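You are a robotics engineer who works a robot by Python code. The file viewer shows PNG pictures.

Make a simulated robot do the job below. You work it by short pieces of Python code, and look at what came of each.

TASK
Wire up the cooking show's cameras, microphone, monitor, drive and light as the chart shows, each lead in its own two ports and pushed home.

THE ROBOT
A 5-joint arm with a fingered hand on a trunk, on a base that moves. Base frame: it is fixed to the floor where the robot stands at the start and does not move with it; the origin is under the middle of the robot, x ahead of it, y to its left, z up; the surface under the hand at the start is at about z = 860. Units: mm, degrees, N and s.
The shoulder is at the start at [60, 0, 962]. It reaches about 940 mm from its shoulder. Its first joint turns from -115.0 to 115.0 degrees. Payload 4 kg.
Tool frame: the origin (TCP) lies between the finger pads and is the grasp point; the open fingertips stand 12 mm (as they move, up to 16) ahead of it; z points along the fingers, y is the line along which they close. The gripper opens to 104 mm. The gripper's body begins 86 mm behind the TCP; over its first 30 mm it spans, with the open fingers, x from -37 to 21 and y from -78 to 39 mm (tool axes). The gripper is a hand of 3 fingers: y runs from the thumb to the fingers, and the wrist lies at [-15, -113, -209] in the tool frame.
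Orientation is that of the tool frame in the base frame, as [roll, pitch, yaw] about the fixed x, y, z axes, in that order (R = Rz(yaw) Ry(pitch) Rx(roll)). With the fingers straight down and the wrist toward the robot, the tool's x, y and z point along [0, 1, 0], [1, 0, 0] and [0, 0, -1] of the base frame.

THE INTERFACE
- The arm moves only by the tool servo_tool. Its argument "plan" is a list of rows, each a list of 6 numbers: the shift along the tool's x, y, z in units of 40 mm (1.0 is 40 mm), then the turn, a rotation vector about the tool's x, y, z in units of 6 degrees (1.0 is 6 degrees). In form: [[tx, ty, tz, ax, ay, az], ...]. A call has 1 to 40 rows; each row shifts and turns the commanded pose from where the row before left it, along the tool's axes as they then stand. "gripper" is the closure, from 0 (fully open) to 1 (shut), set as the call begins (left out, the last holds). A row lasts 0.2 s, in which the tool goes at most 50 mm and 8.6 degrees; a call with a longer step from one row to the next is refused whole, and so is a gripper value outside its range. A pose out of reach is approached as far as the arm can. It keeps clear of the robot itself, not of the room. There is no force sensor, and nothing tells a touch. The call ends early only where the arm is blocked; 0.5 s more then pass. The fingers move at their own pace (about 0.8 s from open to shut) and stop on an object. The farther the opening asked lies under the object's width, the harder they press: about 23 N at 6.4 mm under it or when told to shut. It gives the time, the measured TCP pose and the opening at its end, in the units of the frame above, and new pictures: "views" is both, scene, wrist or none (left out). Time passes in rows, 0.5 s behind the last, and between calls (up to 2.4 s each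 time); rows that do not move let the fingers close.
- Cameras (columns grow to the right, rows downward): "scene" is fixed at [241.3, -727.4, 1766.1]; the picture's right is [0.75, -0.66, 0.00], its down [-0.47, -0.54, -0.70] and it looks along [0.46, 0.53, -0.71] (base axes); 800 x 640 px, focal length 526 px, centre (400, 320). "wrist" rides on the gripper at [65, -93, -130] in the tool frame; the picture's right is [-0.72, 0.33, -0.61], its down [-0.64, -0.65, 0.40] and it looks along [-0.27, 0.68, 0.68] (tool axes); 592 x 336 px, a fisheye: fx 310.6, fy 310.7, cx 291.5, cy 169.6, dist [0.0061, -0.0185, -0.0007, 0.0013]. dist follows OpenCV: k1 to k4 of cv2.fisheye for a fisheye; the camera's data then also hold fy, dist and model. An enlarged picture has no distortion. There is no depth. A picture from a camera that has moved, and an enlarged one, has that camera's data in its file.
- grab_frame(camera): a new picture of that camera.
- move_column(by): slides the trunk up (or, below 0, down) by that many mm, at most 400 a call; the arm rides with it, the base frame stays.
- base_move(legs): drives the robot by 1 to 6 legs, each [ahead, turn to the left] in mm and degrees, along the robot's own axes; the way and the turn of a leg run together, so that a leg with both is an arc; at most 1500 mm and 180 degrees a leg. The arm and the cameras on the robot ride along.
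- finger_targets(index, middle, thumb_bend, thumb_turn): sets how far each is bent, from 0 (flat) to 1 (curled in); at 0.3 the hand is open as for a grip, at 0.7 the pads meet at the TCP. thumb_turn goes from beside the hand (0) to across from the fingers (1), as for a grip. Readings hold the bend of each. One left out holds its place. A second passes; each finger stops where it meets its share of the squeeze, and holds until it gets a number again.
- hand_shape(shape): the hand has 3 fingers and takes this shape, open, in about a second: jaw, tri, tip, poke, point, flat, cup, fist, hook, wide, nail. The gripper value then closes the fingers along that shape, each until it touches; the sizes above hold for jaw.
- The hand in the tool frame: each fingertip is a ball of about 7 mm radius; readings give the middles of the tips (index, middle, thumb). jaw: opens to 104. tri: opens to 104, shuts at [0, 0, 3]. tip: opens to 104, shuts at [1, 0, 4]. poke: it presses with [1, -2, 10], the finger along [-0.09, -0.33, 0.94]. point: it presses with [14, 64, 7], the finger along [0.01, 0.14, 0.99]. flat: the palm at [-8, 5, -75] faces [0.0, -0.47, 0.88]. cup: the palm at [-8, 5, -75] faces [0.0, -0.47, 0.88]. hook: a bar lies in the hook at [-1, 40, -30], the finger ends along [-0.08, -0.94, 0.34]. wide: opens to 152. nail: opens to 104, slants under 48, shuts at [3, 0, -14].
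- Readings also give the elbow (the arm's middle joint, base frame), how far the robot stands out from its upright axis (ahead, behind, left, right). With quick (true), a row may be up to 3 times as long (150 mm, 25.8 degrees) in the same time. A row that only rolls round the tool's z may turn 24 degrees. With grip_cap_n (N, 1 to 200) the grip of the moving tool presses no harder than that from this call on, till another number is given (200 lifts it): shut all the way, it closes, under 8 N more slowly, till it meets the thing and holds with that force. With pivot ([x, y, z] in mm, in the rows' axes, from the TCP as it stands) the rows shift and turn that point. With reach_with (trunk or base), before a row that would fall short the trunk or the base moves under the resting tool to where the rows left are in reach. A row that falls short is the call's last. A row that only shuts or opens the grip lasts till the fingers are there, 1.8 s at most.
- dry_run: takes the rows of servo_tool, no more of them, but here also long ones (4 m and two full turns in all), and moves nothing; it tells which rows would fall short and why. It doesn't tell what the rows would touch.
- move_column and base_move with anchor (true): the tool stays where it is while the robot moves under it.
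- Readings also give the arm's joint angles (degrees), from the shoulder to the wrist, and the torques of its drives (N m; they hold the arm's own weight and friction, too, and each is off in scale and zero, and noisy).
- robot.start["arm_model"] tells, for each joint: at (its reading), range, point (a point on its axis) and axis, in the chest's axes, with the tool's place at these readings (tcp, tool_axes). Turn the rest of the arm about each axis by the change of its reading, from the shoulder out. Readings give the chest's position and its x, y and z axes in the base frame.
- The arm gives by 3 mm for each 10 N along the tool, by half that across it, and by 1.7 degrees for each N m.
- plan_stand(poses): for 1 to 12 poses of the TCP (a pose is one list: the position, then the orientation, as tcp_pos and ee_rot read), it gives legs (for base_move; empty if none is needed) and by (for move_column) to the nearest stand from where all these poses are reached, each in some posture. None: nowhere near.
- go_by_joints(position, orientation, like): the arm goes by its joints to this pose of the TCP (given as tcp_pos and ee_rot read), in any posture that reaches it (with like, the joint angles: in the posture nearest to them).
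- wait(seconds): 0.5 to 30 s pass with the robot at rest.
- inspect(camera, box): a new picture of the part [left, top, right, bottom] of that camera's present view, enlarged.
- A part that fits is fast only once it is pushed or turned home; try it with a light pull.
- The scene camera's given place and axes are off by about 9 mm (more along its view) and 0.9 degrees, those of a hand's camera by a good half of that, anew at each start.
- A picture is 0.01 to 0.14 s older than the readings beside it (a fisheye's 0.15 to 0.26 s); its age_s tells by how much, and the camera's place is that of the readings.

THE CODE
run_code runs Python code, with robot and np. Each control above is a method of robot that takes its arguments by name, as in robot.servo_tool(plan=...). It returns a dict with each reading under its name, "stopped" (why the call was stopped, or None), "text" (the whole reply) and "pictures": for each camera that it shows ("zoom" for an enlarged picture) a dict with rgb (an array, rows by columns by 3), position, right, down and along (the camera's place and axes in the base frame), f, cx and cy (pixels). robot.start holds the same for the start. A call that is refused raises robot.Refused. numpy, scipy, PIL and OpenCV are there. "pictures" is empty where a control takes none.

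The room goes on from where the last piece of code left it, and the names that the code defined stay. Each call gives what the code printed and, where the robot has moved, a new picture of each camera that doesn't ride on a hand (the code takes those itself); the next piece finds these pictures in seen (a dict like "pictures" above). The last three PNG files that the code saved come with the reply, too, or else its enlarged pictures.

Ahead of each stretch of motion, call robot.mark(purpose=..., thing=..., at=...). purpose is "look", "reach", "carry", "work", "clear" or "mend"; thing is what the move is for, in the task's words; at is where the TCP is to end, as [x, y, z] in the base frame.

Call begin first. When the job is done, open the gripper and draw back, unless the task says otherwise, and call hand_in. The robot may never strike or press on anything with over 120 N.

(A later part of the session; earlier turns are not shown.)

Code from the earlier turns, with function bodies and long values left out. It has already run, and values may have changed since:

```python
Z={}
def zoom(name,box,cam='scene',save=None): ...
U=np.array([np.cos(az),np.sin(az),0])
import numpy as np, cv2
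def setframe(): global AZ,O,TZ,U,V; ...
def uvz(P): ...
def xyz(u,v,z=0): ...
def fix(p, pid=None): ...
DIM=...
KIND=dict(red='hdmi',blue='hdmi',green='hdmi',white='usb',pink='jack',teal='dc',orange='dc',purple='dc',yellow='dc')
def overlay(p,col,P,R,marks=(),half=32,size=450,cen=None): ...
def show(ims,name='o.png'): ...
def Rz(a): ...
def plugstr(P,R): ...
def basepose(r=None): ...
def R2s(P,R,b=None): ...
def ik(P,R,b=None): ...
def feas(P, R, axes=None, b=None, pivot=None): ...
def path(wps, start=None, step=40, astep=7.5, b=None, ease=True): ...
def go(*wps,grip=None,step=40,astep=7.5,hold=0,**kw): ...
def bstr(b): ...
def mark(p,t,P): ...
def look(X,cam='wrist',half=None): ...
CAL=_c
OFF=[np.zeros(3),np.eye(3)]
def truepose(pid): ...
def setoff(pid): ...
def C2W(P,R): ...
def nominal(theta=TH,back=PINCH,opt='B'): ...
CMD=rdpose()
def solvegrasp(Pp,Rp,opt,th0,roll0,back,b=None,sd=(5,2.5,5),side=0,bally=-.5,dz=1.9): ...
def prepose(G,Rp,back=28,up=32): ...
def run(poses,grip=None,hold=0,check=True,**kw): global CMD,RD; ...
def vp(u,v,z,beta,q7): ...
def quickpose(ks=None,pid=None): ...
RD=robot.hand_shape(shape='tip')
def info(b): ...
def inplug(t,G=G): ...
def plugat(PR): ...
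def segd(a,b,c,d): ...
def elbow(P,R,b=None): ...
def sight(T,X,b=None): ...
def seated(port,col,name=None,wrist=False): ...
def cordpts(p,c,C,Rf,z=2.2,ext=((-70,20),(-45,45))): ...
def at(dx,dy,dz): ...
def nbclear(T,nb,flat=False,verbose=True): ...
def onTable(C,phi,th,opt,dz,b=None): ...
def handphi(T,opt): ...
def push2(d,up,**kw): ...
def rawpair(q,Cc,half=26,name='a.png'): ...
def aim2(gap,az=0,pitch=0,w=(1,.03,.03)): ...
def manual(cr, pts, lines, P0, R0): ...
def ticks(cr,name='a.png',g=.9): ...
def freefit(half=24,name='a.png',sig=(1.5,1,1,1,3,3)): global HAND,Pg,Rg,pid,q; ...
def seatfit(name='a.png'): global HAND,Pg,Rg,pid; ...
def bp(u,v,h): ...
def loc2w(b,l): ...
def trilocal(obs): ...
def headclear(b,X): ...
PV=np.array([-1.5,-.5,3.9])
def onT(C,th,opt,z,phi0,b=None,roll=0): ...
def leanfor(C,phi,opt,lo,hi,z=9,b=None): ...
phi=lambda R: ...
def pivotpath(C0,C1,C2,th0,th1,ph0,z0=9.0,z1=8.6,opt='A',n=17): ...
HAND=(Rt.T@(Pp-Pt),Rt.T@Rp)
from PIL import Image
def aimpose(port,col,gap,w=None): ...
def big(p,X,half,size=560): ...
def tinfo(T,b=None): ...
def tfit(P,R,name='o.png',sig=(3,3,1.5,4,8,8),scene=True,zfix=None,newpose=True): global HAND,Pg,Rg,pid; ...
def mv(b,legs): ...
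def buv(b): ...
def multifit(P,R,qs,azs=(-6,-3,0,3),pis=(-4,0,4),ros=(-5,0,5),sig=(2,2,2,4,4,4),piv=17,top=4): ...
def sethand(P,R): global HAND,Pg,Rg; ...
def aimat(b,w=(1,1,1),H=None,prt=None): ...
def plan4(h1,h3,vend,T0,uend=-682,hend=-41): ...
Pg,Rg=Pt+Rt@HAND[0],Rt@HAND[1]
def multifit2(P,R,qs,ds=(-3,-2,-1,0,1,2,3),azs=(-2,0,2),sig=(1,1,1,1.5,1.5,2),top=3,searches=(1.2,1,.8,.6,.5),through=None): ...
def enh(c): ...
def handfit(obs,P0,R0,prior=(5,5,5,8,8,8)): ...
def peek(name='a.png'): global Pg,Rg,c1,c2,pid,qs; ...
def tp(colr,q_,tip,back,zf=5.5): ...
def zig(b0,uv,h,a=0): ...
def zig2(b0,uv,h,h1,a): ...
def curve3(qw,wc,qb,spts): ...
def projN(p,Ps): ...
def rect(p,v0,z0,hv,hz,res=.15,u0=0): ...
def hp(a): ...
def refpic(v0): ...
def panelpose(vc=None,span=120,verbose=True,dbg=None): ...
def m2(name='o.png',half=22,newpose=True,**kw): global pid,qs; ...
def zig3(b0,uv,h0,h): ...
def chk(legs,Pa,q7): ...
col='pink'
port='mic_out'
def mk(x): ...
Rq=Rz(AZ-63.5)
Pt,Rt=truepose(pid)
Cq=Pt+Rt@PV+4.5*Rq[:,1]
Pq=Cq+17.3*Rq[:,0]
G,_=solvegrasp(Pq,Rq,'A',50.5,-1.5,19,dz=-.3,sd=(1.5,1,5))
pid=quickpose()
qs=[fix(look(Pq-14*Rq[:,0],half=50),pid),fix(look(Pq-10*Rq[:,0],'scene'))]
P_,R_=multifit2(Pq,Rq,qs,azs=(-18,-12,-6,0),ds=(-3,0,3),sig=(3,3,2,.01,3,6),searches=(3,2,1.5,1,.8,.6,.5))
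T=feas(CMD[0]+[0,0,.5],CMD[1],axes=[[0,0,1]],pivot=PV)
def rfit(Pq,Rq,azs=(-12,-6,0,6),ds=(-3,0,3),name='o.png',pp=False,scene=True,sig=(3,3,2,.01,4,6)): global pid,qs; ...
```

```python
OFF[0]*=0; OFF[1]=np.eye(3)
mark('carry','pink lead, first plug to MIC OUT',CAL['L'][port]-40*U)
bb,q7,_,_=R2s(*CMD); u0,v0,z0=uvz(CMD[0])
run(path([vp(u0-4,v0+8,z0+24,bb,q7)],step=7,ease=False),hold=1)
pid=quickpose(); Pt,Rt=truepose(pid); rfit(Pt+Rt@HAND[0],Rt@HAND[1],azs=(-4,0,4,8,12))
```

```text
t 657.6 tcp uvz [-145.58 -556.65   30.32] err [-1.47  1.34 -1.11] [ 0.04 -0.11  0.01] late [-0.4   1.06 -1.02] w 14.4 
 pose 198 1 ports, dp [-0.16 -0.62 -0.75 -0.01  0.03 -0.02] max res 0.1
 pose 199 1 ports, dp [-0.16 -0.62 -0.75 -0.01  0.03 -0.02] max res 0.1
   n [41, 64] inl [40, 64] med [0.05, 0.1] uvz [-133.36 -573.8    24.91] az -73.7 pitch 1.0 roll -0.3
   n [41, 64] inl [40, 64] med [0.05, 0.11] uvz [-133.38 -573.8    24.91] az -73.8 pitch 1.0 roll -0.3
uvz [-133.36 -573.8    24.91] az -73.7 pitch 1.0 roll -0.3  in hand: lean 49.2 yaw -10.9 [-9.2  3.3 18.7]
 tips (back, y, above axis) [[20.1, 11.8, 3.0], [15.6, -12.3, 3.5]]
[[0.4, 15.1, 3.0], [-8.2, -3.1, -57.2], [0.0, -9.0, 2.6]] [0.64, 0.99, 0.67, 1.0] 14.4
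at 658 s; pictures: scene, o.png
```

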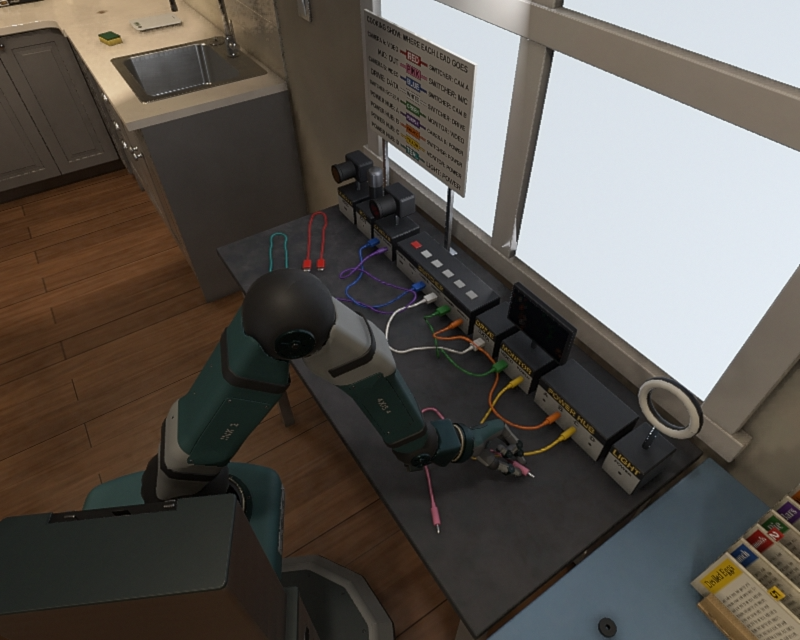

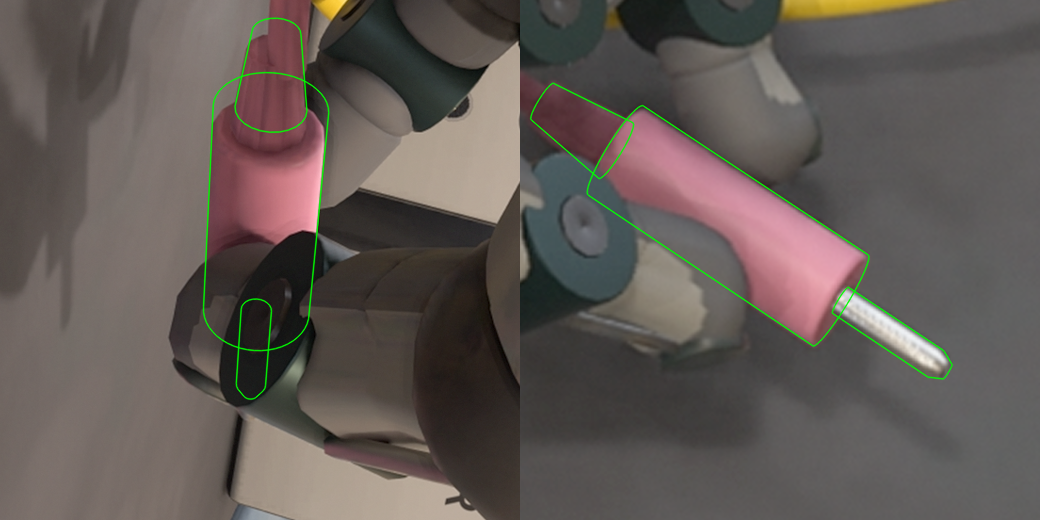

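```python
X=CAL['L'][port]; H1=HAND
HAND=(np.array([-10.,1.5,18.5]),HAND[1])
Tp=aimpose(port,col,45); b2,q2,_,_=R2s(*Tp); up,vp_,zp=uvz(Tp[0]); print(b2,q2)
wps=[vp(-155,-520,62,bb,q7),vp(-165,-380,80,bb,q7),vp(-205,-160,78,bb,q7),vp(-275,20,74,bb,q7),vp(-245,140,74,(bb+b2)/2,(q7+q2)/2),vp(up-50,vp_-10,zp+30,b2,q2),vp(up,vp_,zp+6,b2,q2)]
ps=path(wps,step=32); print(len(ps),all(ik(*T)['ok'] for T in ps),max(ik(*T)['q'][2] for T in ps))
run(ps,hold=2)
pid=quickpose(); Pt,Rt=truepose(pid); rfit(Pt+Rt@HAND[0],Rt@HAND[1],azs=(-4,0,4,8,12),pp=True)
w=robot.grab_frame(camera='wrist')['pictures']['wrist']; Image.fromarray(w['rgb']).resize((1184,672)).save('w.png')
```

```text
aim uvz [-59.   228.52  31.3 ] az -0.0 pitch 0.0 roll -16.4 661
47.17676821204854 -73.50168445323075
30 False 146.4357938136105
t 664.2 tcp uvz [-83.33 223.58  41.27] err [-4.44 -0.89 -1.72] [-0.2   0.15  0.23] late [-1.11 -2.83 -1.77] w 0.2 
 pose 200 1 ports, dp [ 0.25  0.62  1.46 -0.   -0.03  0.01] max res 0.1
 panel pose 201 8 patches, dp [0.25 1.27 1.55] [ 0.   -0.01 -0.02] rms 0.16 | ports: pose 201 1 ports, dp [ 0.25  0.62  1.46 -0.   -0.03  0.01] max res 0.1
   n [8, 0] inl [7, 0] med [0.03, None] uvz [-64.15 229.81  37.78] az 13.9 pitch -0.5 roll -16.5
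   n [7, 0] inl [7, 0] med [0.05, None] uvz [-60.1  233.45  35.54] az 13.0 pitch -0.7 roll -16.5
uvz [-64.15 229.81  37.78] az 13.9 pitch -0.5 roll -16.5  in hand: lean 46.1 yaw 2.5 [-10.2   2.3  17.3]
 tips (back, y, above axis) [[17.2, 3.7, 0.8], [17.1, -4.9, 3.4]]
[[1.3, 6.0, 4.2], [-9.2, -2.3, -59.7], [-0.9, -2.6, 2.8]] [0.68, 1.0, 0.7, 1.0] 0.2
at 664 s; pictures: scene, o.png, w.png
```

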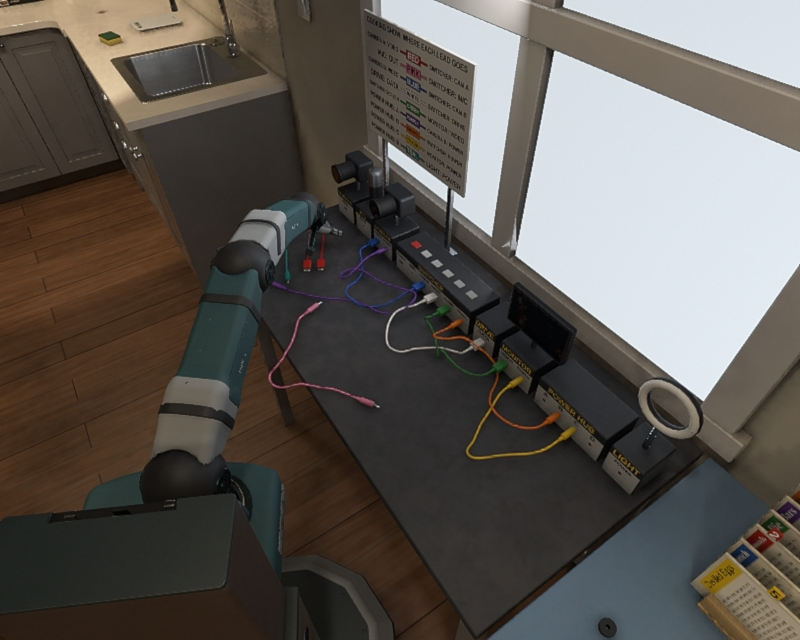

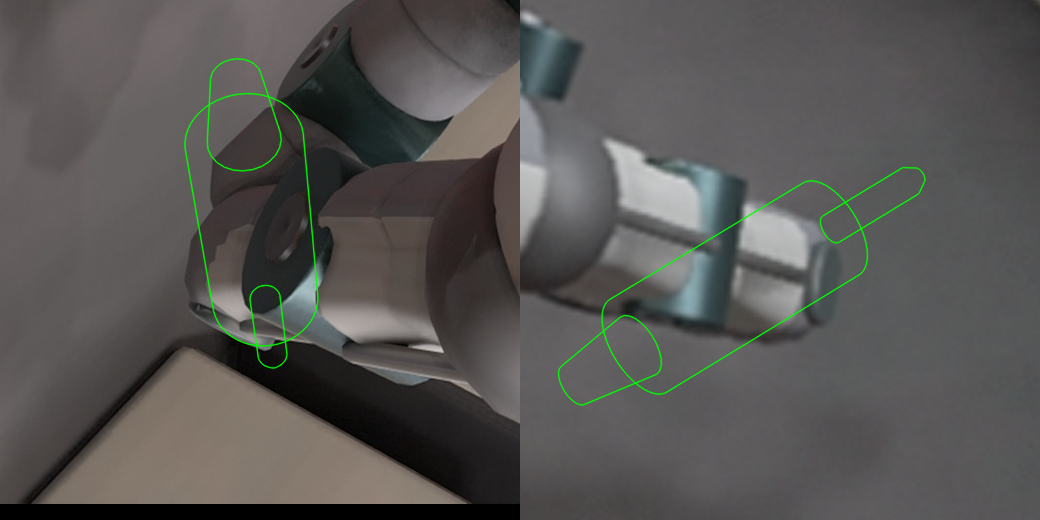

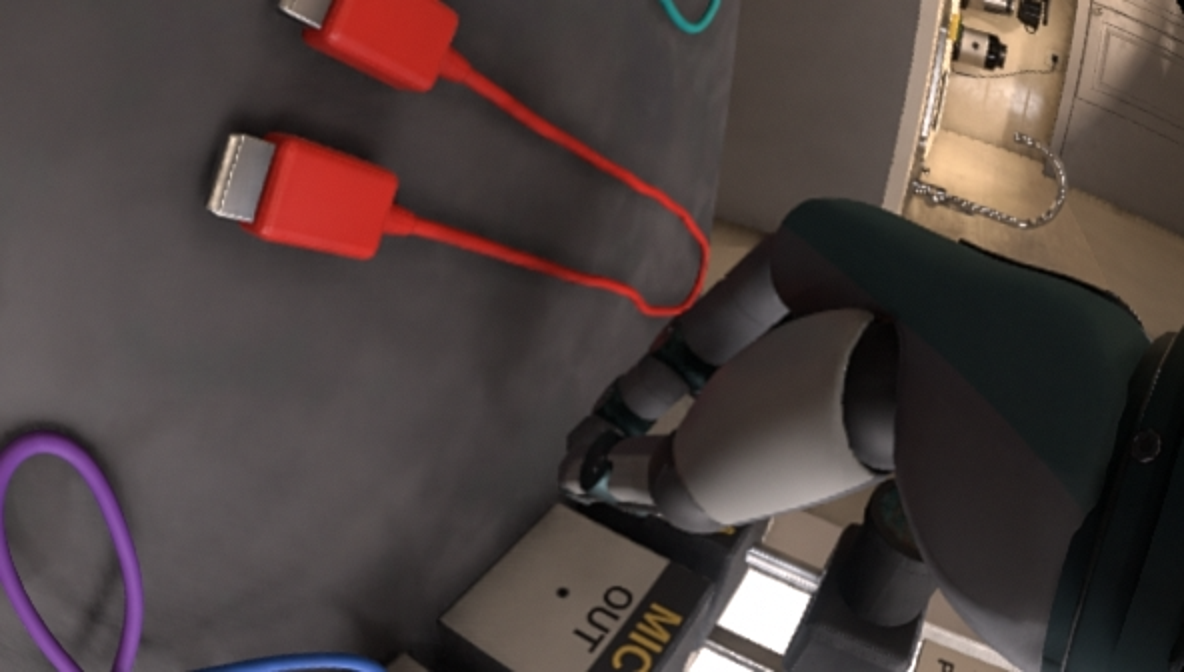

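```python
zoom('c',[250,270,410,420]); qc=fix(Z['c']); Image.fromarray(Z['c']['rgb']).save('c.png'); print(Z['c']['rgb'].shape)
```

```text
(640, 800, 3)
at 664 s; pictures: c.png
```

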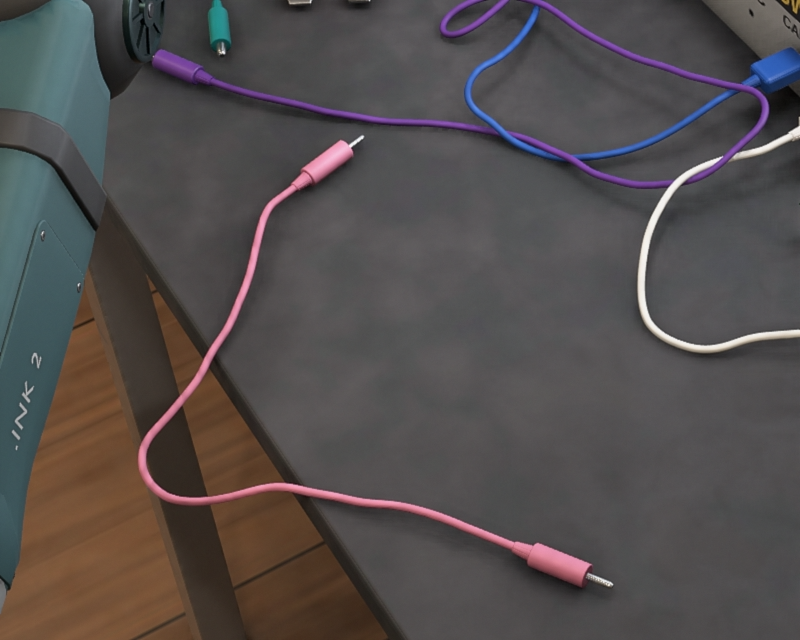

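```python
r=tp('pink',qc,(363,137),(306,177)); K1=r[:2]; r2=tp('pink',qc,(612,585),(531,555)); K2=r2[:2]
Pp,Rp=K1; Pp=xyz(*uvz(Pp)[:2],5.4); Rp=Rz(AZ+phi(Rp)); OFF[0]*=0; OFF[1]=np.eye(3)
G,_=solvegrasp(Pp,Rp,'A',50.5,-1.5,19,dz=0,sd=(1.5,1,5)); print(tinfo(G)); PG=prepose(G,Rp,back=14,up=30)
bb,q7,_,_=R2s(*CMD); u0,v0,z0=uvz(CMD[0])
mark('mend','pink lead, pick the first plug up again',G[0])
go(vp(u0-45,v0-30,z0+40,bb+3,q7),vp(-240,80,80,58,-66),PG,step=30,grip=.78,hold=2)
rfit(Pp,Rp,azs=(0,),ds=(-2,0,2))
```

```text
pink uvz [-241.52   45.61    5.69] az 16.1 pitch 0.6 roll -0.0
pink uvz [-281.08 -281.09    5.83] az -60.2 pitch 1.2 roll 0.0
 grasp lean 50.9 roll -1.3 yaw -10.4 {'ok': True, 'q': array([ 12.2 ,  34.29, 127.81, -42.8 , -62.88]), 'D': 373, 'beta': np.float64(60.7), 'eps': np.float64(0.0)} cam z 39
tcp [-263.   40.    8.] D 373 ok True q [ 12.  34. 128. -43. -63.] beta 61 cam [-394.  -68.   39.]
t 667.2 tcp uvz [-279.14   37.03   38.57] err [-3.04  0.42  0.47] [-0.07  0.04  0.07] late [-1.64  1.21 -0.96] w 24.3 
 pose 202 0 ports, dp [0. 0. 0. 0. 0. 0.] max res 0.0
   n [89, 61] inl [89, 5] med [0.06, 0.86] uvz [-242.47   47.12    5.17] az 17.6 pitch -0.7 roll 0.0
   n [89, 66] inl [89, 5] med [0.06, 0.9] uvz [-242.1    47.36    5.05] az 17.5 pitch -0.6 roll 0.0
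uvz [-242.47   47.12    5.17] az 17.6 pitch -0.7 roll 0.0  in hand: lean 51.6 yaw 11.3 [ 2.1  5.1 50.3]
 tips (back, y, above axis) [[32.0, 12.7, 29.6], [40.4, -24.8, 31.4]]
[[0.7, 17.8, 4.4], [-8.2, -3.9, -46.8], [0.0, -19.7, 2.4]] [0.61, 0.93, 0.6, 1.0] 24.3
at 667 s; pictures: scene, o.png
```

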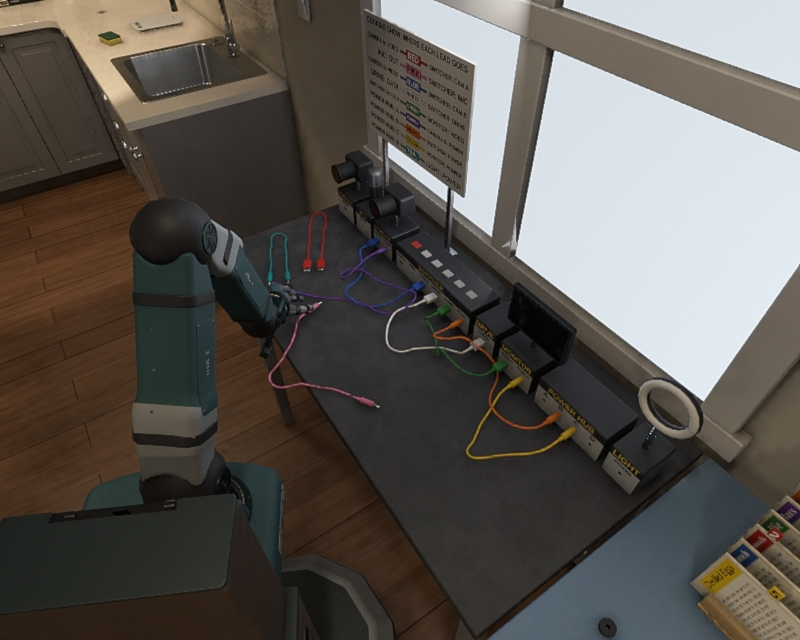

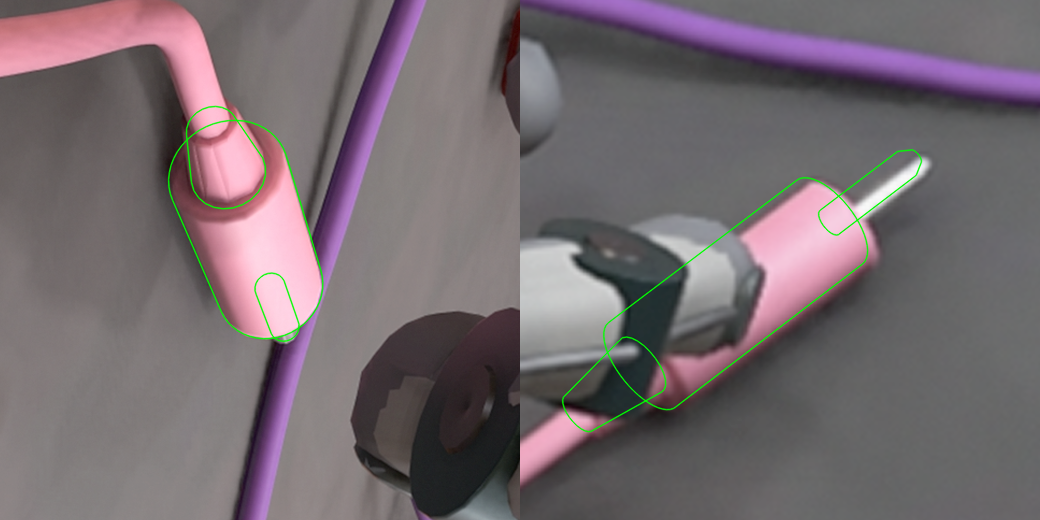

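```python
Pp=Pg.copy(); Pp[2]=TZ+5.3; Rp=Rz(AZ+16.5); setoff(pid); OFF[0]*=.6; OFF[1]=np.eye(3)
G,_=solvegrasp(Pp,Rp,'A',51,-1.5,19.5,dz=-.2,sd=(1.5,1,5))
Gm=feas(G[0]-4*Rp[:,0]+[0,0,11],G[1],axes=[[0,0,1]],pivot=PV)
go(Gm,G,step=11,hold=2)
rfit(Pp,Rp,azs=(-3,0,3),ds=(-2,0,2),scene=False); print(RD['joint torques'])
```

```text
off [-3.04  0.42  0.47] [-0.06  0.05  0.07]
 grasp lean 51.4 roll -1.3 yaw -10.5 {'ok': True, 'q': array([ 12.15,  34.61, 127.74, -43.4 , -63.29]), 'D': 373, 'beta': np.float64(61.1), 'eps': np.float64(0.0)} cam z 37
t 669.0 tcp uvz [-264.82   42.58    8.86] err [-2.58  1.11  1.26] [-0.   -0.1   0.22] late [-0.31 -0.35 -0.48] w 22.3 
 pose 203 0 ports, dp [0. 0. 0. 0. 0. 0.] max res 0.0
   n [62] inl [62] med [0.04] uvz [-240.59   46.56    5.55] az 15.7 pitch 0.6 roll 0.0
   n [62] inl [62] med [0.04] uvz [-240.82   46.73    5.45] az 16.4 pitch 0.3 roll 0.0
uvz [-240.59   46.56    5.55] az 15.7 pitch 0.6 roll 0.0  in hand: lean 51.1 yaw 9.5 [-12.6   1.3  21.3]
 tips (back, y, above axis) [[18.5, 16.5, 0.2], [24.3, -20.4, 2.4]]
[[0.7, 17.8, 4.4], [-8.2, -3.9, -46.8], [-1.2, -19.1, 3.3]] [0.61, 0.93, 0.62, 1.0] 22.3
[0.78, -10.41, 1.34, -2.17, 0.07, -0.13, -0.02]
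at 669 s; pictures: scene, o.png
```

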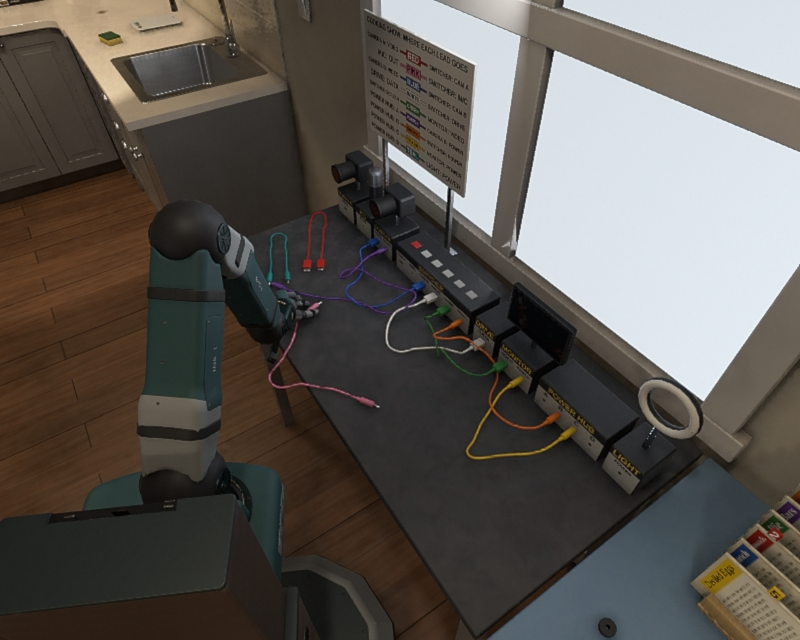

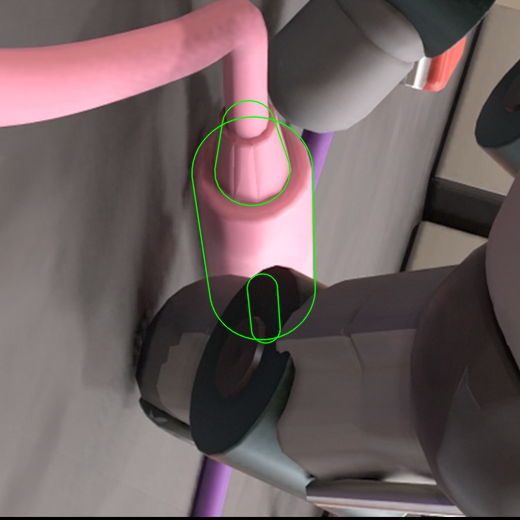

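```python
import inspect as _i
import dis
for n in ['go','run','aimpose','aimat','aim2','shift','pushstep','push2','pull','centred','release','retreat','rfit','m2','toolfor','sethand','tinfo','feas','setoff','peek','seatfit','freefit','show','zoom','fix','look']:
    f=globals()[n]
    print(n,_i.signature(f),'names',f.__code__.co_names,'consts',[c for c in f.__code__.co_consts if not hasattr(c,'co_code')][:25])
r=robot.grab_frame(camera='wrist'); s=robot.grab_frame(camera='scene')
from PIL import Image
Image.fromarray(r['pictures']['wrist']['rgb']).resize((1184,672),Image.LANCZOS).save('w.png')
Image.fromarray(s['pictures']['scene']['rgb']).resize((1200,960),Image.LANCZOS).save('s.png')
print(r['text'][:1500])
```

```text
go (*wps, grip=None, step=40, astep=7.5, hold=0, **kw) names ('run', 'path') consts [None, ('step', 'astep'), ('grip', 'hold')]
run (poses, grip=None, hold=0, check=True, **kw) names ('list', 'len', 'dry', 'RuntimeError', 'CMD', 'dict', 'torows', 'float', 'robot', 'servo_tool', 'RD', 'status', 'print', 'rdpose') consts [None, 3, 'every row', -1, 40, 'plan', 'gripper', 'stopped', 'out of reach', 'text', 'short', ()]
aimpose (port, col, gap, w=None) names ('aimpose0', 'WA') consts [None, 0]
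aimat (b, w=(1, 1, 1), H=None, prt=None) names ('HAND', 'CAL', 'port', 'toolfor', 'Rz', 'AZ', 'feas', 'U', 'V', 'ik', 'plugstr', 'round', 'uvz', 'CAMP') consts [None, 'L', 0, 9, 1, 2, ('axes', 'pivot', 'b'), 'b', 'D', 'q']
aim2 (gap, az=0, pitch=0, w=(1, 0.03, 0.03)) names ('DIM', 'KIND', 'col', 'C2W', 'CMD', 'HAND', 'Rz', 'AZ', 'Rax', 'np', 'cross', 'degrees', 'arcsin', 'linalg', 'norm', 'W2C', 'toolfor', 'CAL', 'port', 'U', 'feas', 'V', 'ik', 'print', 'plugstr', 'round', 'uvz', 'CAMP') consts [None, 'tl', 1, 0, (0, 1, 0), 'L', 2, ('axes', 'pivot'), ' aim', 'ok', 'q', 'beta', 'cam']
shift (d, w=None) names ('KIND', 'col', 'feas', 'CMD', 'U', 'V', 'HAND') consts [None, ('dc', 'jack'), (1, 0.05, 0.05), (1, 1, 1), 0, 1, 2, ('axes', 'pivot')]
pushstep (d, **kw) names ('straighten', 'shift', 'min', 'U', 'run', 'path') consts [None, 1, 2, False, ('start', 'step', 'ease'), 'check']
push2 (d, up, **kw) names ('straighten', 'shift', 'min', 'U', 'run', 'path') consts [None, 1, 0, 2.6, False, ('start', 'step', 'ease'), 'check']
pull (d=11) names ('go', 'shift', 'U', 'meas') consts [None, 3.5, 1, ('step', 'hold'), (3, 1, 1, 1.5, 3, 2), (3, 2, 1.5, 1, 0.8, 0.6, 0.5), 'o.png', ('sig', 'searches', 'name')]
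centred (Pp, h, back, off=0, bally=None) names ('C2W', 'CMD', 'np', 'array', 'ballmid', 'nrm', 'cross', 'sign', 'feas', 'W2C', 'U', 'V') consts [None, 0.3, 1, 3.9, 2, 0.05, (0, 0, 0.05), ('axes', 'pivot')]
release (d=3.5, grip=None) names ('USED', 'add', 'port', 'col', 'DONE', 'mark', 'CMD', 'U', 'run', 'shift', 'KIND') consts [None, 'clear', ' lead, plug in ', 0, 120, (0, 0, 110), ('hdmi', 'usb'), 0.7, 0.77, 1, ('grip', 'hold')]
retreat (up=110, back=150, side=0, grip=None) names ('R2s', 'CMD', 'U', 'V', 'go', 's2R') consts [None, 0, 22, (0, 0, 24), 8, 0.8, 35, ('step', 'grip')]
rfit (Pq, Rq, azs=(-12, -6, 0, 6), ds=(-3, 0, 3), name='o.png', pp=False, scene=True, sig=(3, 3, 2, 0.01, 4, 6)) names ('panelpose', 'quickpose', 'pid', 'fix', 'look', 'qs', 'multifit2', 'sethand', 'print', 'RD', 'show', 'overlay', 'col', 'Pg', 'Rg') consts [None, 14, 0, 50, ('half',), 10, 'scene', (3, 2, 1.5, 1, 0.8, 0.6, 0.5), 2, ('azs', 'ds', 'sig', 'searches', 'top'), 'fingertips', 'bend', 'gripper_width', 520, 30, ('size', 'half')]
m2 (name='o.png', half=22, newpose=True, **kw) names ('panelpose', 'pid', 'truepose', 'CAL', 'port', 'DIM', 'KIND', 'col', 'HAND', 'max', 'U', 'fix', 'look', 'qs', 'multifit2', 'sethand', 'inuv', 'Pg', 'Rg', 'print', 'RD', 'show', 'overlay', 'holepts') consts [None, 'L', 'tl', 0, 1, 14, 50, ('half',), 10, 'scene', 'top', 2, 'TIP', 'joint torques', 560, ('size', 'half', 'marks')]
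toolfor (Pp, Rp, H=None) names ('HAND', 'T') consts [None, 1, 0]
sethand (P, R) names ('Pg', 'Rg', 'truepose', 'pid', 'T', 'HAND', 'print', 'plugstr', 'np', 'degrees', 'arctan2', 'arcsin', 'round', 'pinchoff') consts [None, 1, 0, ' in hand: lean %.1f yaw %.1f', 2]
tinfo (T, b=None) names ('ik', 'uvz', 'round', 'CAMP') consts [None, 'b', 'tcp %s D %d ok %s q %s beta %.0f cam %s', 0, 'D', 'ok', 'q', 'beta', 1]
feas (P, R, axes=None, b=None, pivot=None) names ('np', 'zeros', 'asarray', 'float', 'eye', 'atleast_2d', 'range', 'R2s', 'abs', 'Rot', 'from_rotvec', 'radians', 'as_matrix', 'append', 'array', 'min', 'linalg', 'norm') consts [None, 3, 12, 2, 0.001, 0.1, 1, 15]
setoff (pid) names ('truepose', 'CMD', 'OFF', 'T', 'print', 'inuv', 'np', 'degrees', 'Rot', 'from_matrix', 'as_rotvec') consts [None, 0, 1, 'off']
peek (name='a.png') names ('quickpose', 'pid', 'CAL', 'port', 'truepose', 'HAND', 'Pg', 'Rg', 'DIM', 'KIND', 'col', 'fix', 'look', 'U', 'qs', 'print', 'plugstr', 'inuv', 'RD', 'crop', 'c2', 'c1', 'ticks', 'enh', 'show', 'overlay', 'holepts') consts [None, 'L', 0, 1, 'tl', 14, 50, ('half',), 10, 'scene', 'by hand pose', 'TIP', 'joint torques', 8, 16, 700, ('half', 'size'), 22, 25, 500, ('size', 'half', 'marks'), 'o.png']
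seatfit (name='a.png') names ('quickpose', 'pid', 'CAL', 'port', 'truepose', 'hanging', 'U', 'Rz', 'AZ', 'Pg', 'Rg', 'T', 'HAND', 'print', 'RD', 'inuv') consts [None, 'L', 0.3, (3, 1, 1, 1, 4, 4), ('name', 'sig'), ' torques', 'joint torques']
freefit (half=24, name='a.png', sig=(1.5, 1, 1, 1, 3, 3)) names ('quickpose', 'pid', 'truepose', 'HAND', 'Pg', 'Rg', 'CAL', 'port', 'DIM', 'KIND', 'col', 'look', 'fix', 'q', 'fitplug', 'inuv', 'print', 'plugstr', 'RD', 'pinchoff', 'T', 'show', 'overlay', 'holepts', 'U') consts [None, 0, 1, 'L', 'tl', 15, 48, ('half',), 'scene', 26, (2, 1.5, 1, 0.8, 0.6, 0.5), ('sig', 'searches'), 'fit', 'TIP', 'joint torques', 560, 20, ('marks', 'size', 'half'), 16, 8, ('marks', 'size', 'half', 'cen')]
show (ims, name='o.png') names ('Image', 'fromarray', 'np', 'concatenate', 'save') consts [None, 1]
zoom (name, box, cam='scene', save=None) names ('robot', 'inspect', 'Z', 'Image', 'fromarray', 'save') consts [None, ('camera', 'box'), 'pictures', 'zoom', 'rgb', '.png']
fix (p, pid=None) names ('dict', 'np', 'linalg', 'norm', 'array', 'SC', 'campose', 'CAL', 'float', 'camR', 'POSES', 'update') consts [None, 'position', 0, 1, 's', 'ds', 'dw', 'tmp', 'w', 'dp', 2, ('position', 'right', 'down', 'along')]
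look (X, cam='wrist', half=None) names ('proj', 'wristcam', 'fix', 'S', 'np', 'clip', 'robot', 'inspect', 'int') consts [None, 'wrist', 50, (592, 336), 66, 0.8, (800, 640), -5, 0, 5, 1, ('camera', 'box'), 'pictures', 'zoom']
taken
at 669 s; pictures: w.png, s.png
```

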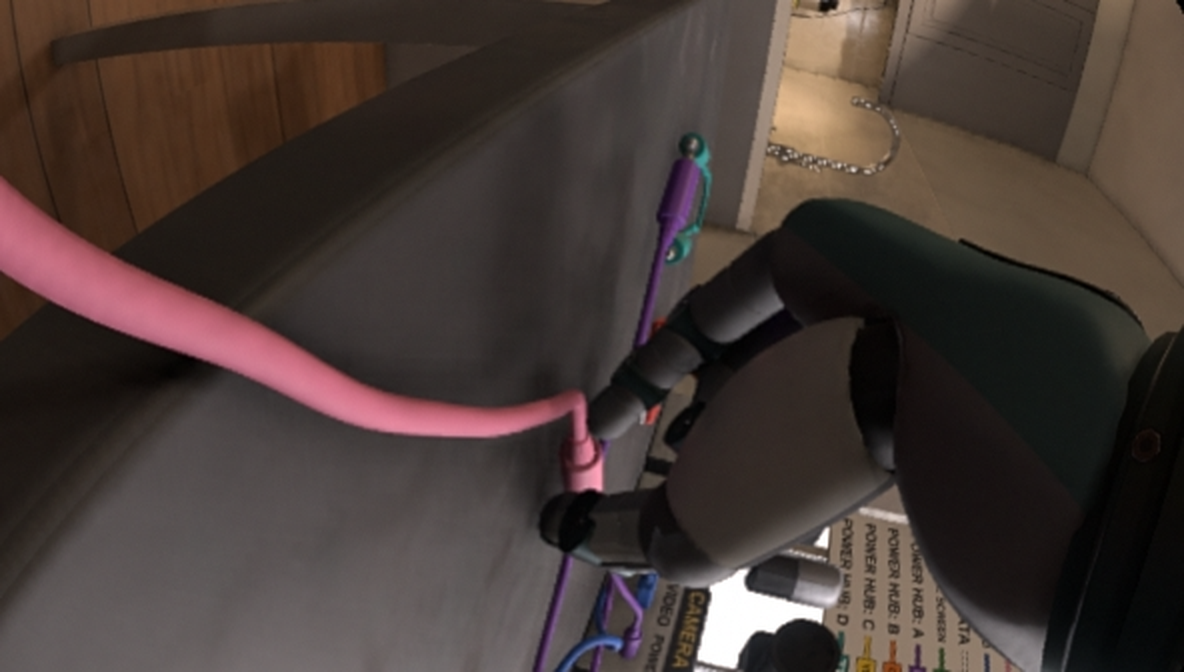

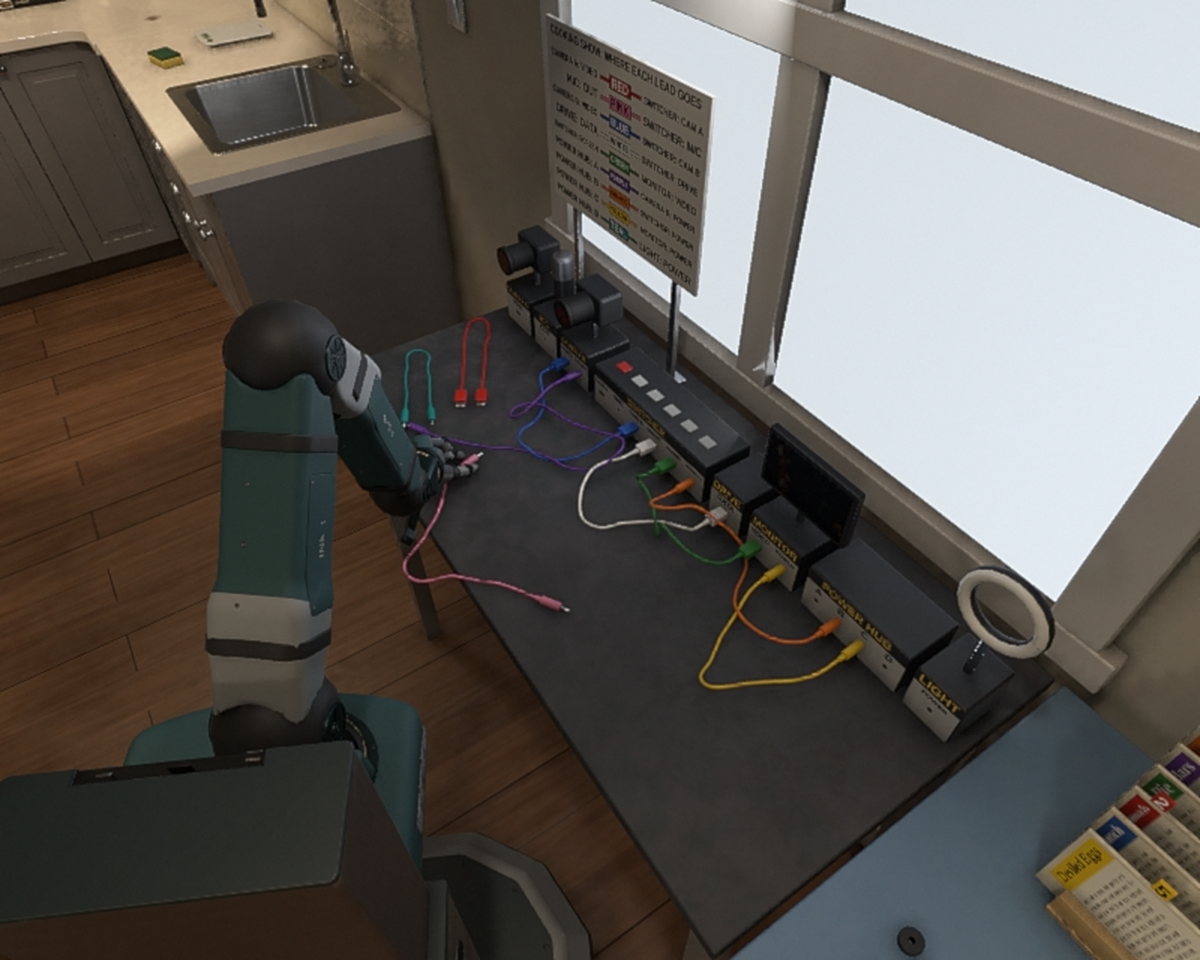

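```python
print(bstr(basepose()) if True else '')
print('DIM',DIM[KIND['pink']])
Hn=nominal(51,19,'A')
print(Hn, HAND)
print(tinfo(CMD))
H0=HAND
for nm,H in (('now',H0),('nom',Hn)):
    HAND=H
    for w in [(1,.05,.05),(1,1,1)]:
        try:
            T=aimpose('mic_out','pink',10,w)
            print(nm,w,tinfo(T))
            Pp=C2W(T)[0]+C2W(T)[1]@H[0]; Rp=C2W(T)[1]@H[1]
            print('   ',plugstr(Pp,Rp))
        except Exception as e: print(nm,w,'ERR',e)
HAND=H0
dis.dis(run)
```

```text
u -665 v -427 head 62.6 z 1076
DIM {'L': 30, 'W': 12.2, 'H': 12.2, 'tl': 14, 'tw': 3.5, 'th': 3.5}
(array([-10.26,  -0.8 ,  19.8 ]), array([[-0.63,  0.  , -0.78],
       [ 0.  ,  1.  ,  0.  ],
       [ 0.78,  0.  , -0.63]])) (array([-12.64,   1.26,  21.28]), array([[-0.62,  0.12, -0.78],
       [ 0.17,  0.99,  0.02],
       [ 0.77, -0.12, -0.63]]))
tcp [-262.   41.    8.] D 373 ok True q [ 12.  35. 128. -43. -63.] beta 61 cam [-393.  -67.   37.]
 aim uvz [-24.   228.25  31.28] az 1.1 pitch 0.1 roll 49.4 625
now (1, 0.05, 0.05) tcp [-47. 227.  35.] D 625 ok True q [ 17.  71.  65. -50. -25.] beta 94 cam [-200.  155.    2.]
now (1, 0.05, 0.05) ERR C2W() missing 1 required positional argument: 'R'
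 aim uvz [-23.8  226.38  32.24] az 8.8 pitch -3.9 roll 3.8 654
now (1, 1, 1) tcp [-46. 225.  37.] D 654 ok True q [ 16.  66.  53.   2. -57.] beta 60 cam [-186.  131.   74.]
now (1, 1, 1) ERR C2W() missing 1 required positional argument: 'R'
 aim uvz [-24.   228.51  31.3 ] az 0.0 pitch -0.0 roll 7.5 647
nom (1, 0.05, 0.05) tcp [-44. 228.  36.] D 647 ok True q [ 16.  66.  57.  -7. -58.] beta 65 cam [-185.  131.   55.]
nom (1, 0.05, 0.05) ERR C2W() missing 1 required positional argument: 'R'
 aim uvz [-23.99 228.08  31.49] az 1.8 pitch -0.8 roll 2.0 655
nom (1, 1, 1) tcp [-44. 228.  36.] D 655 ok True q [ 16.  66.  53.   0. -62.] beta 61 cam [-182.  129.   67.]
nom (1, 1, 1) ERR C2W() missing 1 required positional argument: 'R'
  4           RESUME                   0

  6           LOAD_GLOBAL              1 (list + NULL)
              LOAD_FAST                0 (poses)
              CALL                     1
              STORE_FAST               0 (poses)

  7           LOAD_FAST                3 (check)
              TO_BOOL
              POP_JUMP_IF_FALSE       43 (to L1)
              LOAD_GLOBAL              3 (len + NULL)
              LOAD_FAST                0 (poses)
              CALL                     1
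              LOAD_CONST               1 (3)
              COMPARE_OP             148 (bool(>))
              POP_JUMP_IF_FALSE       28 (to L1)

  8           LOAD_GLOBAL              5 (dry + NULL)
              LOAD_FAST                0 (poses)
              CALL                     1
              STORE_FAST               5 (t)

  9           LOAD_CONST               2 ('every row')
              LOAD_FAST                5 (t)
              CONTAINS_OP              1
              POP_JUMP_IF_FALSE       11 (to L1)
              LOAD_GLOBAL              7 (RuntimeError + NULL)
              LOAD_FAST                5 (t)
              CALL                     1
              RAISE_VARARGS            1

 10   L1:     LOAD_FAST_LOAD_FAST      0 (poses, poses)
              TO_BOOL
              POP_JUMP_IF_FALSE        5 (to L2)
              LOAD_FAST                0 (poses)
              LOAD_CONST               3 (-1)
              BINARY_SUBSCR
              JUMP_FORWARD             5 (to L3)
      L2:     LOAD_GLOBAL              8 (CMD)
      L3:     BUILD_LIST               1
              LOAD_FAST                2 (hold)
              BINARY_OP                5 (*)
              BINARY_OP               13 (+=)
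              STORE_FAST               0 (poses)

 11           LOAD_FAST                0 (poses)
              TO_BOOL
              POP_JUMP_IF_FALSE      183 (to L8)

 12   L4:     LOAD_FAST                0 (poses)
              LOAD_CONST               0 (None)
              LOAD_CONST               4 (40)
              BINARY_SLICE
              LOAD_FAST                0 (poses)
              LOAD_CONST               4 (40)
              LOAD_CONST               0 (None)
              BINARY_SLICE
              STORE_FAST_STORE_FAST    6 (poses, ch)
              LOAD_GLOBAL             11 (dict + NULL)
              LOAD_CONST              11 (())
              LOAD_CONST               5 ('plan')
              LOAD_GLOBAL             13 (torows + NULL)
              LOAD_FAST                6 (ch)
              BUILD_LIST               1
              LOAD_GLOBAL              8 (CMD)
              LIST_EXTEND              1
              CALL_INTRINSIC_1         6 (INTRINSIC_LIST_TO_TUPLE)
              CALL_FUNCTION_EX         0
              BUILD_MAP                1
              LOAD_FAST                4 (kw)
              DICT_MERGE               1
              CALL_FUNCTION_EX         1
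              STORE_FAST               7 (a)

 13           LOAD_FAST                1 (grip)
              POP_JUMP_IF_NONE        14 (to L5)
              LOAD_GLOBAL             15 (float + NULL)
              LOAD_FAST                1 (grip)
              CALL                     1
              LOAD_FAST                7 (a)
              LOAD_CONST               6 ('gripper')
              STORE_SUBSCR

 14   L5:     LOAD_GLOBAL             16 (robot)
              LOAD_ATTR               18 (servo_tool)
              PUSH_NULL
              LOAD_CONST              11 (())
              BUILD_MAP                0
              LOAD_FAST                7 (a)
              DICT_MERGE               1
              CALL_FUNCTION_EX         1
              STORE_GLOBAL            10 (RD)
              LOAD_FAST                6 (ch)
              LOAD_CONST               3 (-1)
              BINARY_SUBSCR
              STORE_GLOBAL             4 (CMD)

 15           LOAD_GLOBAL             20 (RD)
              LOAD_CONST               7 ('stopped')
              BINARY_SUBSCR
              TO_BOOL
              POP_JUMP_IF_TRUE        26 (to L6)
              LOAD_CONST               8 ('out of reach')
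              LOAD_GLOBAL             20 (RD)
              LOAD_CONST               9 ('text')
              BINARY_SUBSCR
              CONTAINS_OP              0
              POP_JUMP_IF_TRUE        13 (to L6)
              LOAD_CONST              10 ('short')
              LOAD_GLOBAL             20 (RD)
              LOAD_CONST               9 ('text')
              BINARY_SUBSCR
              CONTAINS_OP              0
              POP_JUMP_IF_FALSE       54 (to L7)
      L6:     LOAD_GLOBAL             23 (status + NULL)
              LOAD_GLOBAL             20 (RD)
              CALL                     1
              POP_TOP
              LOAD_GLOBAL             25 (print + NULL)
              LOAD_GLOBAL             20 (RD)
              LOAD_CONST               9 ('text')
              BINARY_SUBSCR
              CALL                     1
              POP_TOP
              LOAD_GLOBAL             27 (rdpose + NULL)
              CALL                     0
              STORE_GLOBAL             4 (CMD)
              LOAD_GLOBAL              7 (RuntimeError + NULL)
              LOAD_CONST               7 ('stopped')
              CALL                     1
              RAISE_VARARGS            1

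 11   L7:     LOAD_FAST                0 (poses)
              TO_BOOL
              POP_JUMP_IF_FALSE        2 (to L8)
              JUMP_BACKWARD          183 (to L4)

 16   L8:     LOAD_GLOBAL             23 (status + NULL)
              LOAD_GLOBAL             20 (RD)
              CALL                     1
              POP_TOP
              LOAD_GLOBAL             20 (RD)
              RETURN_VALUE
at 669 s; pictures: none, as the robot has not moved
```

```python
mark('reach','pink lead, plug for the microphone',CMD[0])
run([],grip=1,hold=1,grip_cap_n=10)
rfit(Pg,Rg,azs=(-12,-8,-4,0),ds=(-2,0,2))
```

```text
t 669.7 tcp uvz [-263.31   43.52    8.24] err [-1.07  2.04  0.65] [ 0.14 -0.06  0.19] late [-1.45  1.4  -0.49] w 7.1 
 pose 204 0 ports, dp [0. 0. 0. 0. 0. 0.] max res 0.0
   n [54, 42] inl [48, 32] med [0.06, 0.21] uvz [-236.64   51.55    4.06] az 16.1 pitch 1.0 roll -0.0
   n [53, 42] inl [48, 32] med [0.07, 0.21] uvz [-236.61   51.54    4.07] az 16.0 pitch 1.0 roll -0.2
uvz [-236.64   51.55    4.06] az 16.1 pitch 1.0 roll -0.0  in hand: lean 50.8 yaw 10.0 [-13.7   5.   24.1]
 tips (back, y, above axis) [[21.4, 8.3, 1.4], [27.0, -17.4, 3.5]]
[[-0.1, 13.3, 5.3], [-8.2, -3.9, -46.8], [-1.0, -12.4, 3.0]] [0.64, 0.93, 0.68, 1.0] 7.1
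at 670 s; pictures: scene, o.png
```

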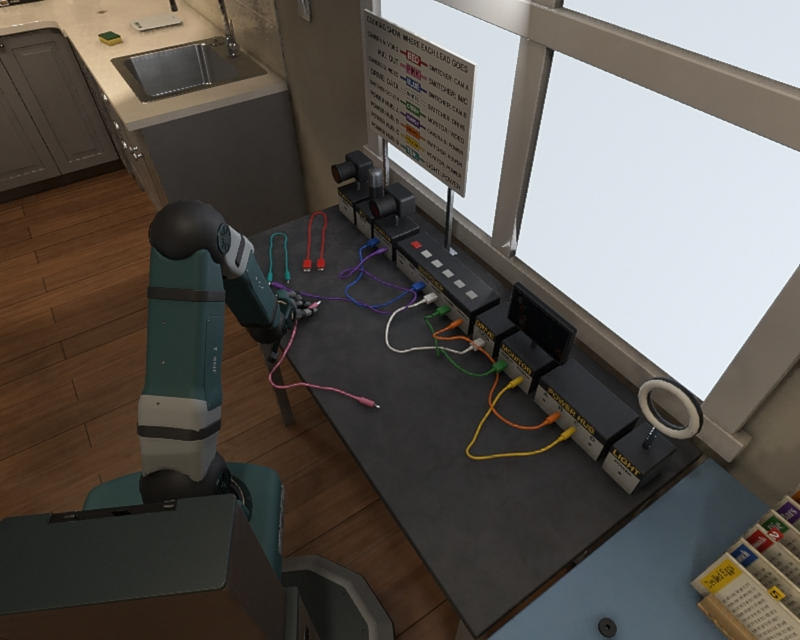

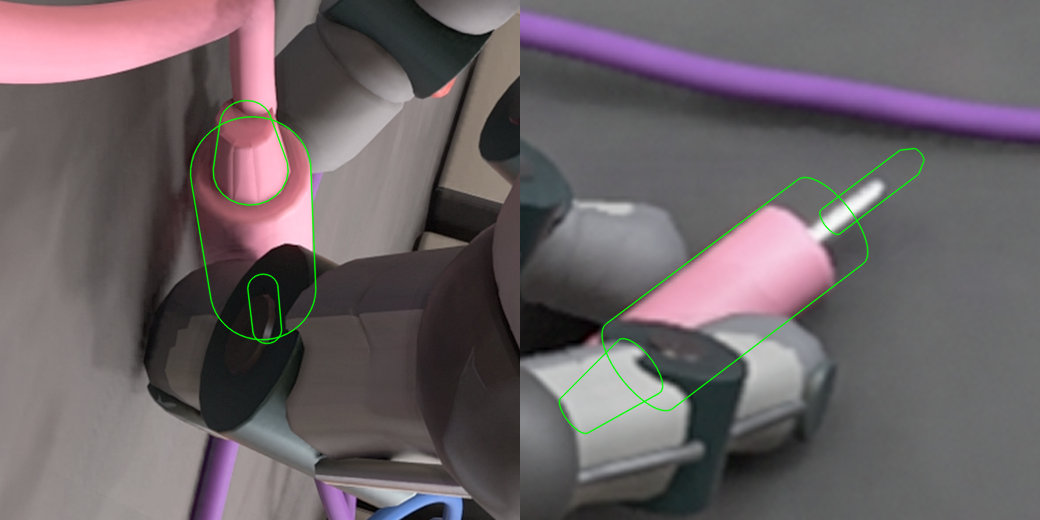

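```python
print(RD['text'][:1200])
P0=xyz(-240.6,46.6,5.5)
rfit(P0,Rg,azs=(-8,-4,0,4),ds=(-4,-2,0),sig=(1.5,1.5,1,0.01,3,5))
print(qs if False else '')
```

```text
time: 669.7
tcp_pos: [678.9, 80.5, 868.9]
ee_rot: [177.7, 51.6, 175.9]
gripper_width: 7.1
shape: tip
bend: [0.64, 0.93, 0.68, 1.0]
fingertips: [[-0.1, 13.3, 5.3], [-8.2, -3.9, -46.8], [-1.0, -12.4, 3.0]]
joint angles: [12.0, 34.2, 0.0, 127.9, 0.0, -43.4, -63.3]
joint torques: [-0.61, -9.94, 1.21, -1.57, 0.07, -0.06, 0.02]
elbow: [413.2, -125.6, 1336.3]
joints allow a turn about the tool's z of: [0.0, 0.0]
trunk travel left (down, up): [-589.0, 401.0]
robot x, y, heading: [212.0, -322.4, 54.0]
stands out: [632.0, 286.0, 326.0, 326.0]
chest position: [211.0, -323.5, 1075.9]
chest axes: [[0.587, 0.8096, 0.0003], [-0.8096, 0.587, -0.0002], [-0.0003, -0.0001, 1.0]]
 pose 205 0 ports, dp [0. 0. 0. 0. 0. 0.] max res 0.0
   n [62, 50] inl [60, 23] med [0.07, 0.33] uvz [-241.75   50.7     3.67] az 22.6 pitch -1.8 roll 0.0
   n [62, 50] inl [57, 23] med [0.08, 0.36] uvz [-241.8    50.5     3.79] az 22.4 pitch -1.6 roll 0.0
uvz [-241.75   50.7     3.67] az 22.6 pitch -1.8 roll 0.0  in hand: lean 53.8 yaw 16.4 [-10.1   4.7  20.3]
 tips (back, y, above axis) [[14.9, 8.6, 0.8], [23.4, -17.1, 2.8]]
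[[-0.1, 13.3, 5.3], [-8.2, -3.9, -46.8], [-1.0, -12.4, 3.0]] [0.64, 0.93, 0.68, 1.0] 7.1
at 670 s; pictures: o.png
```

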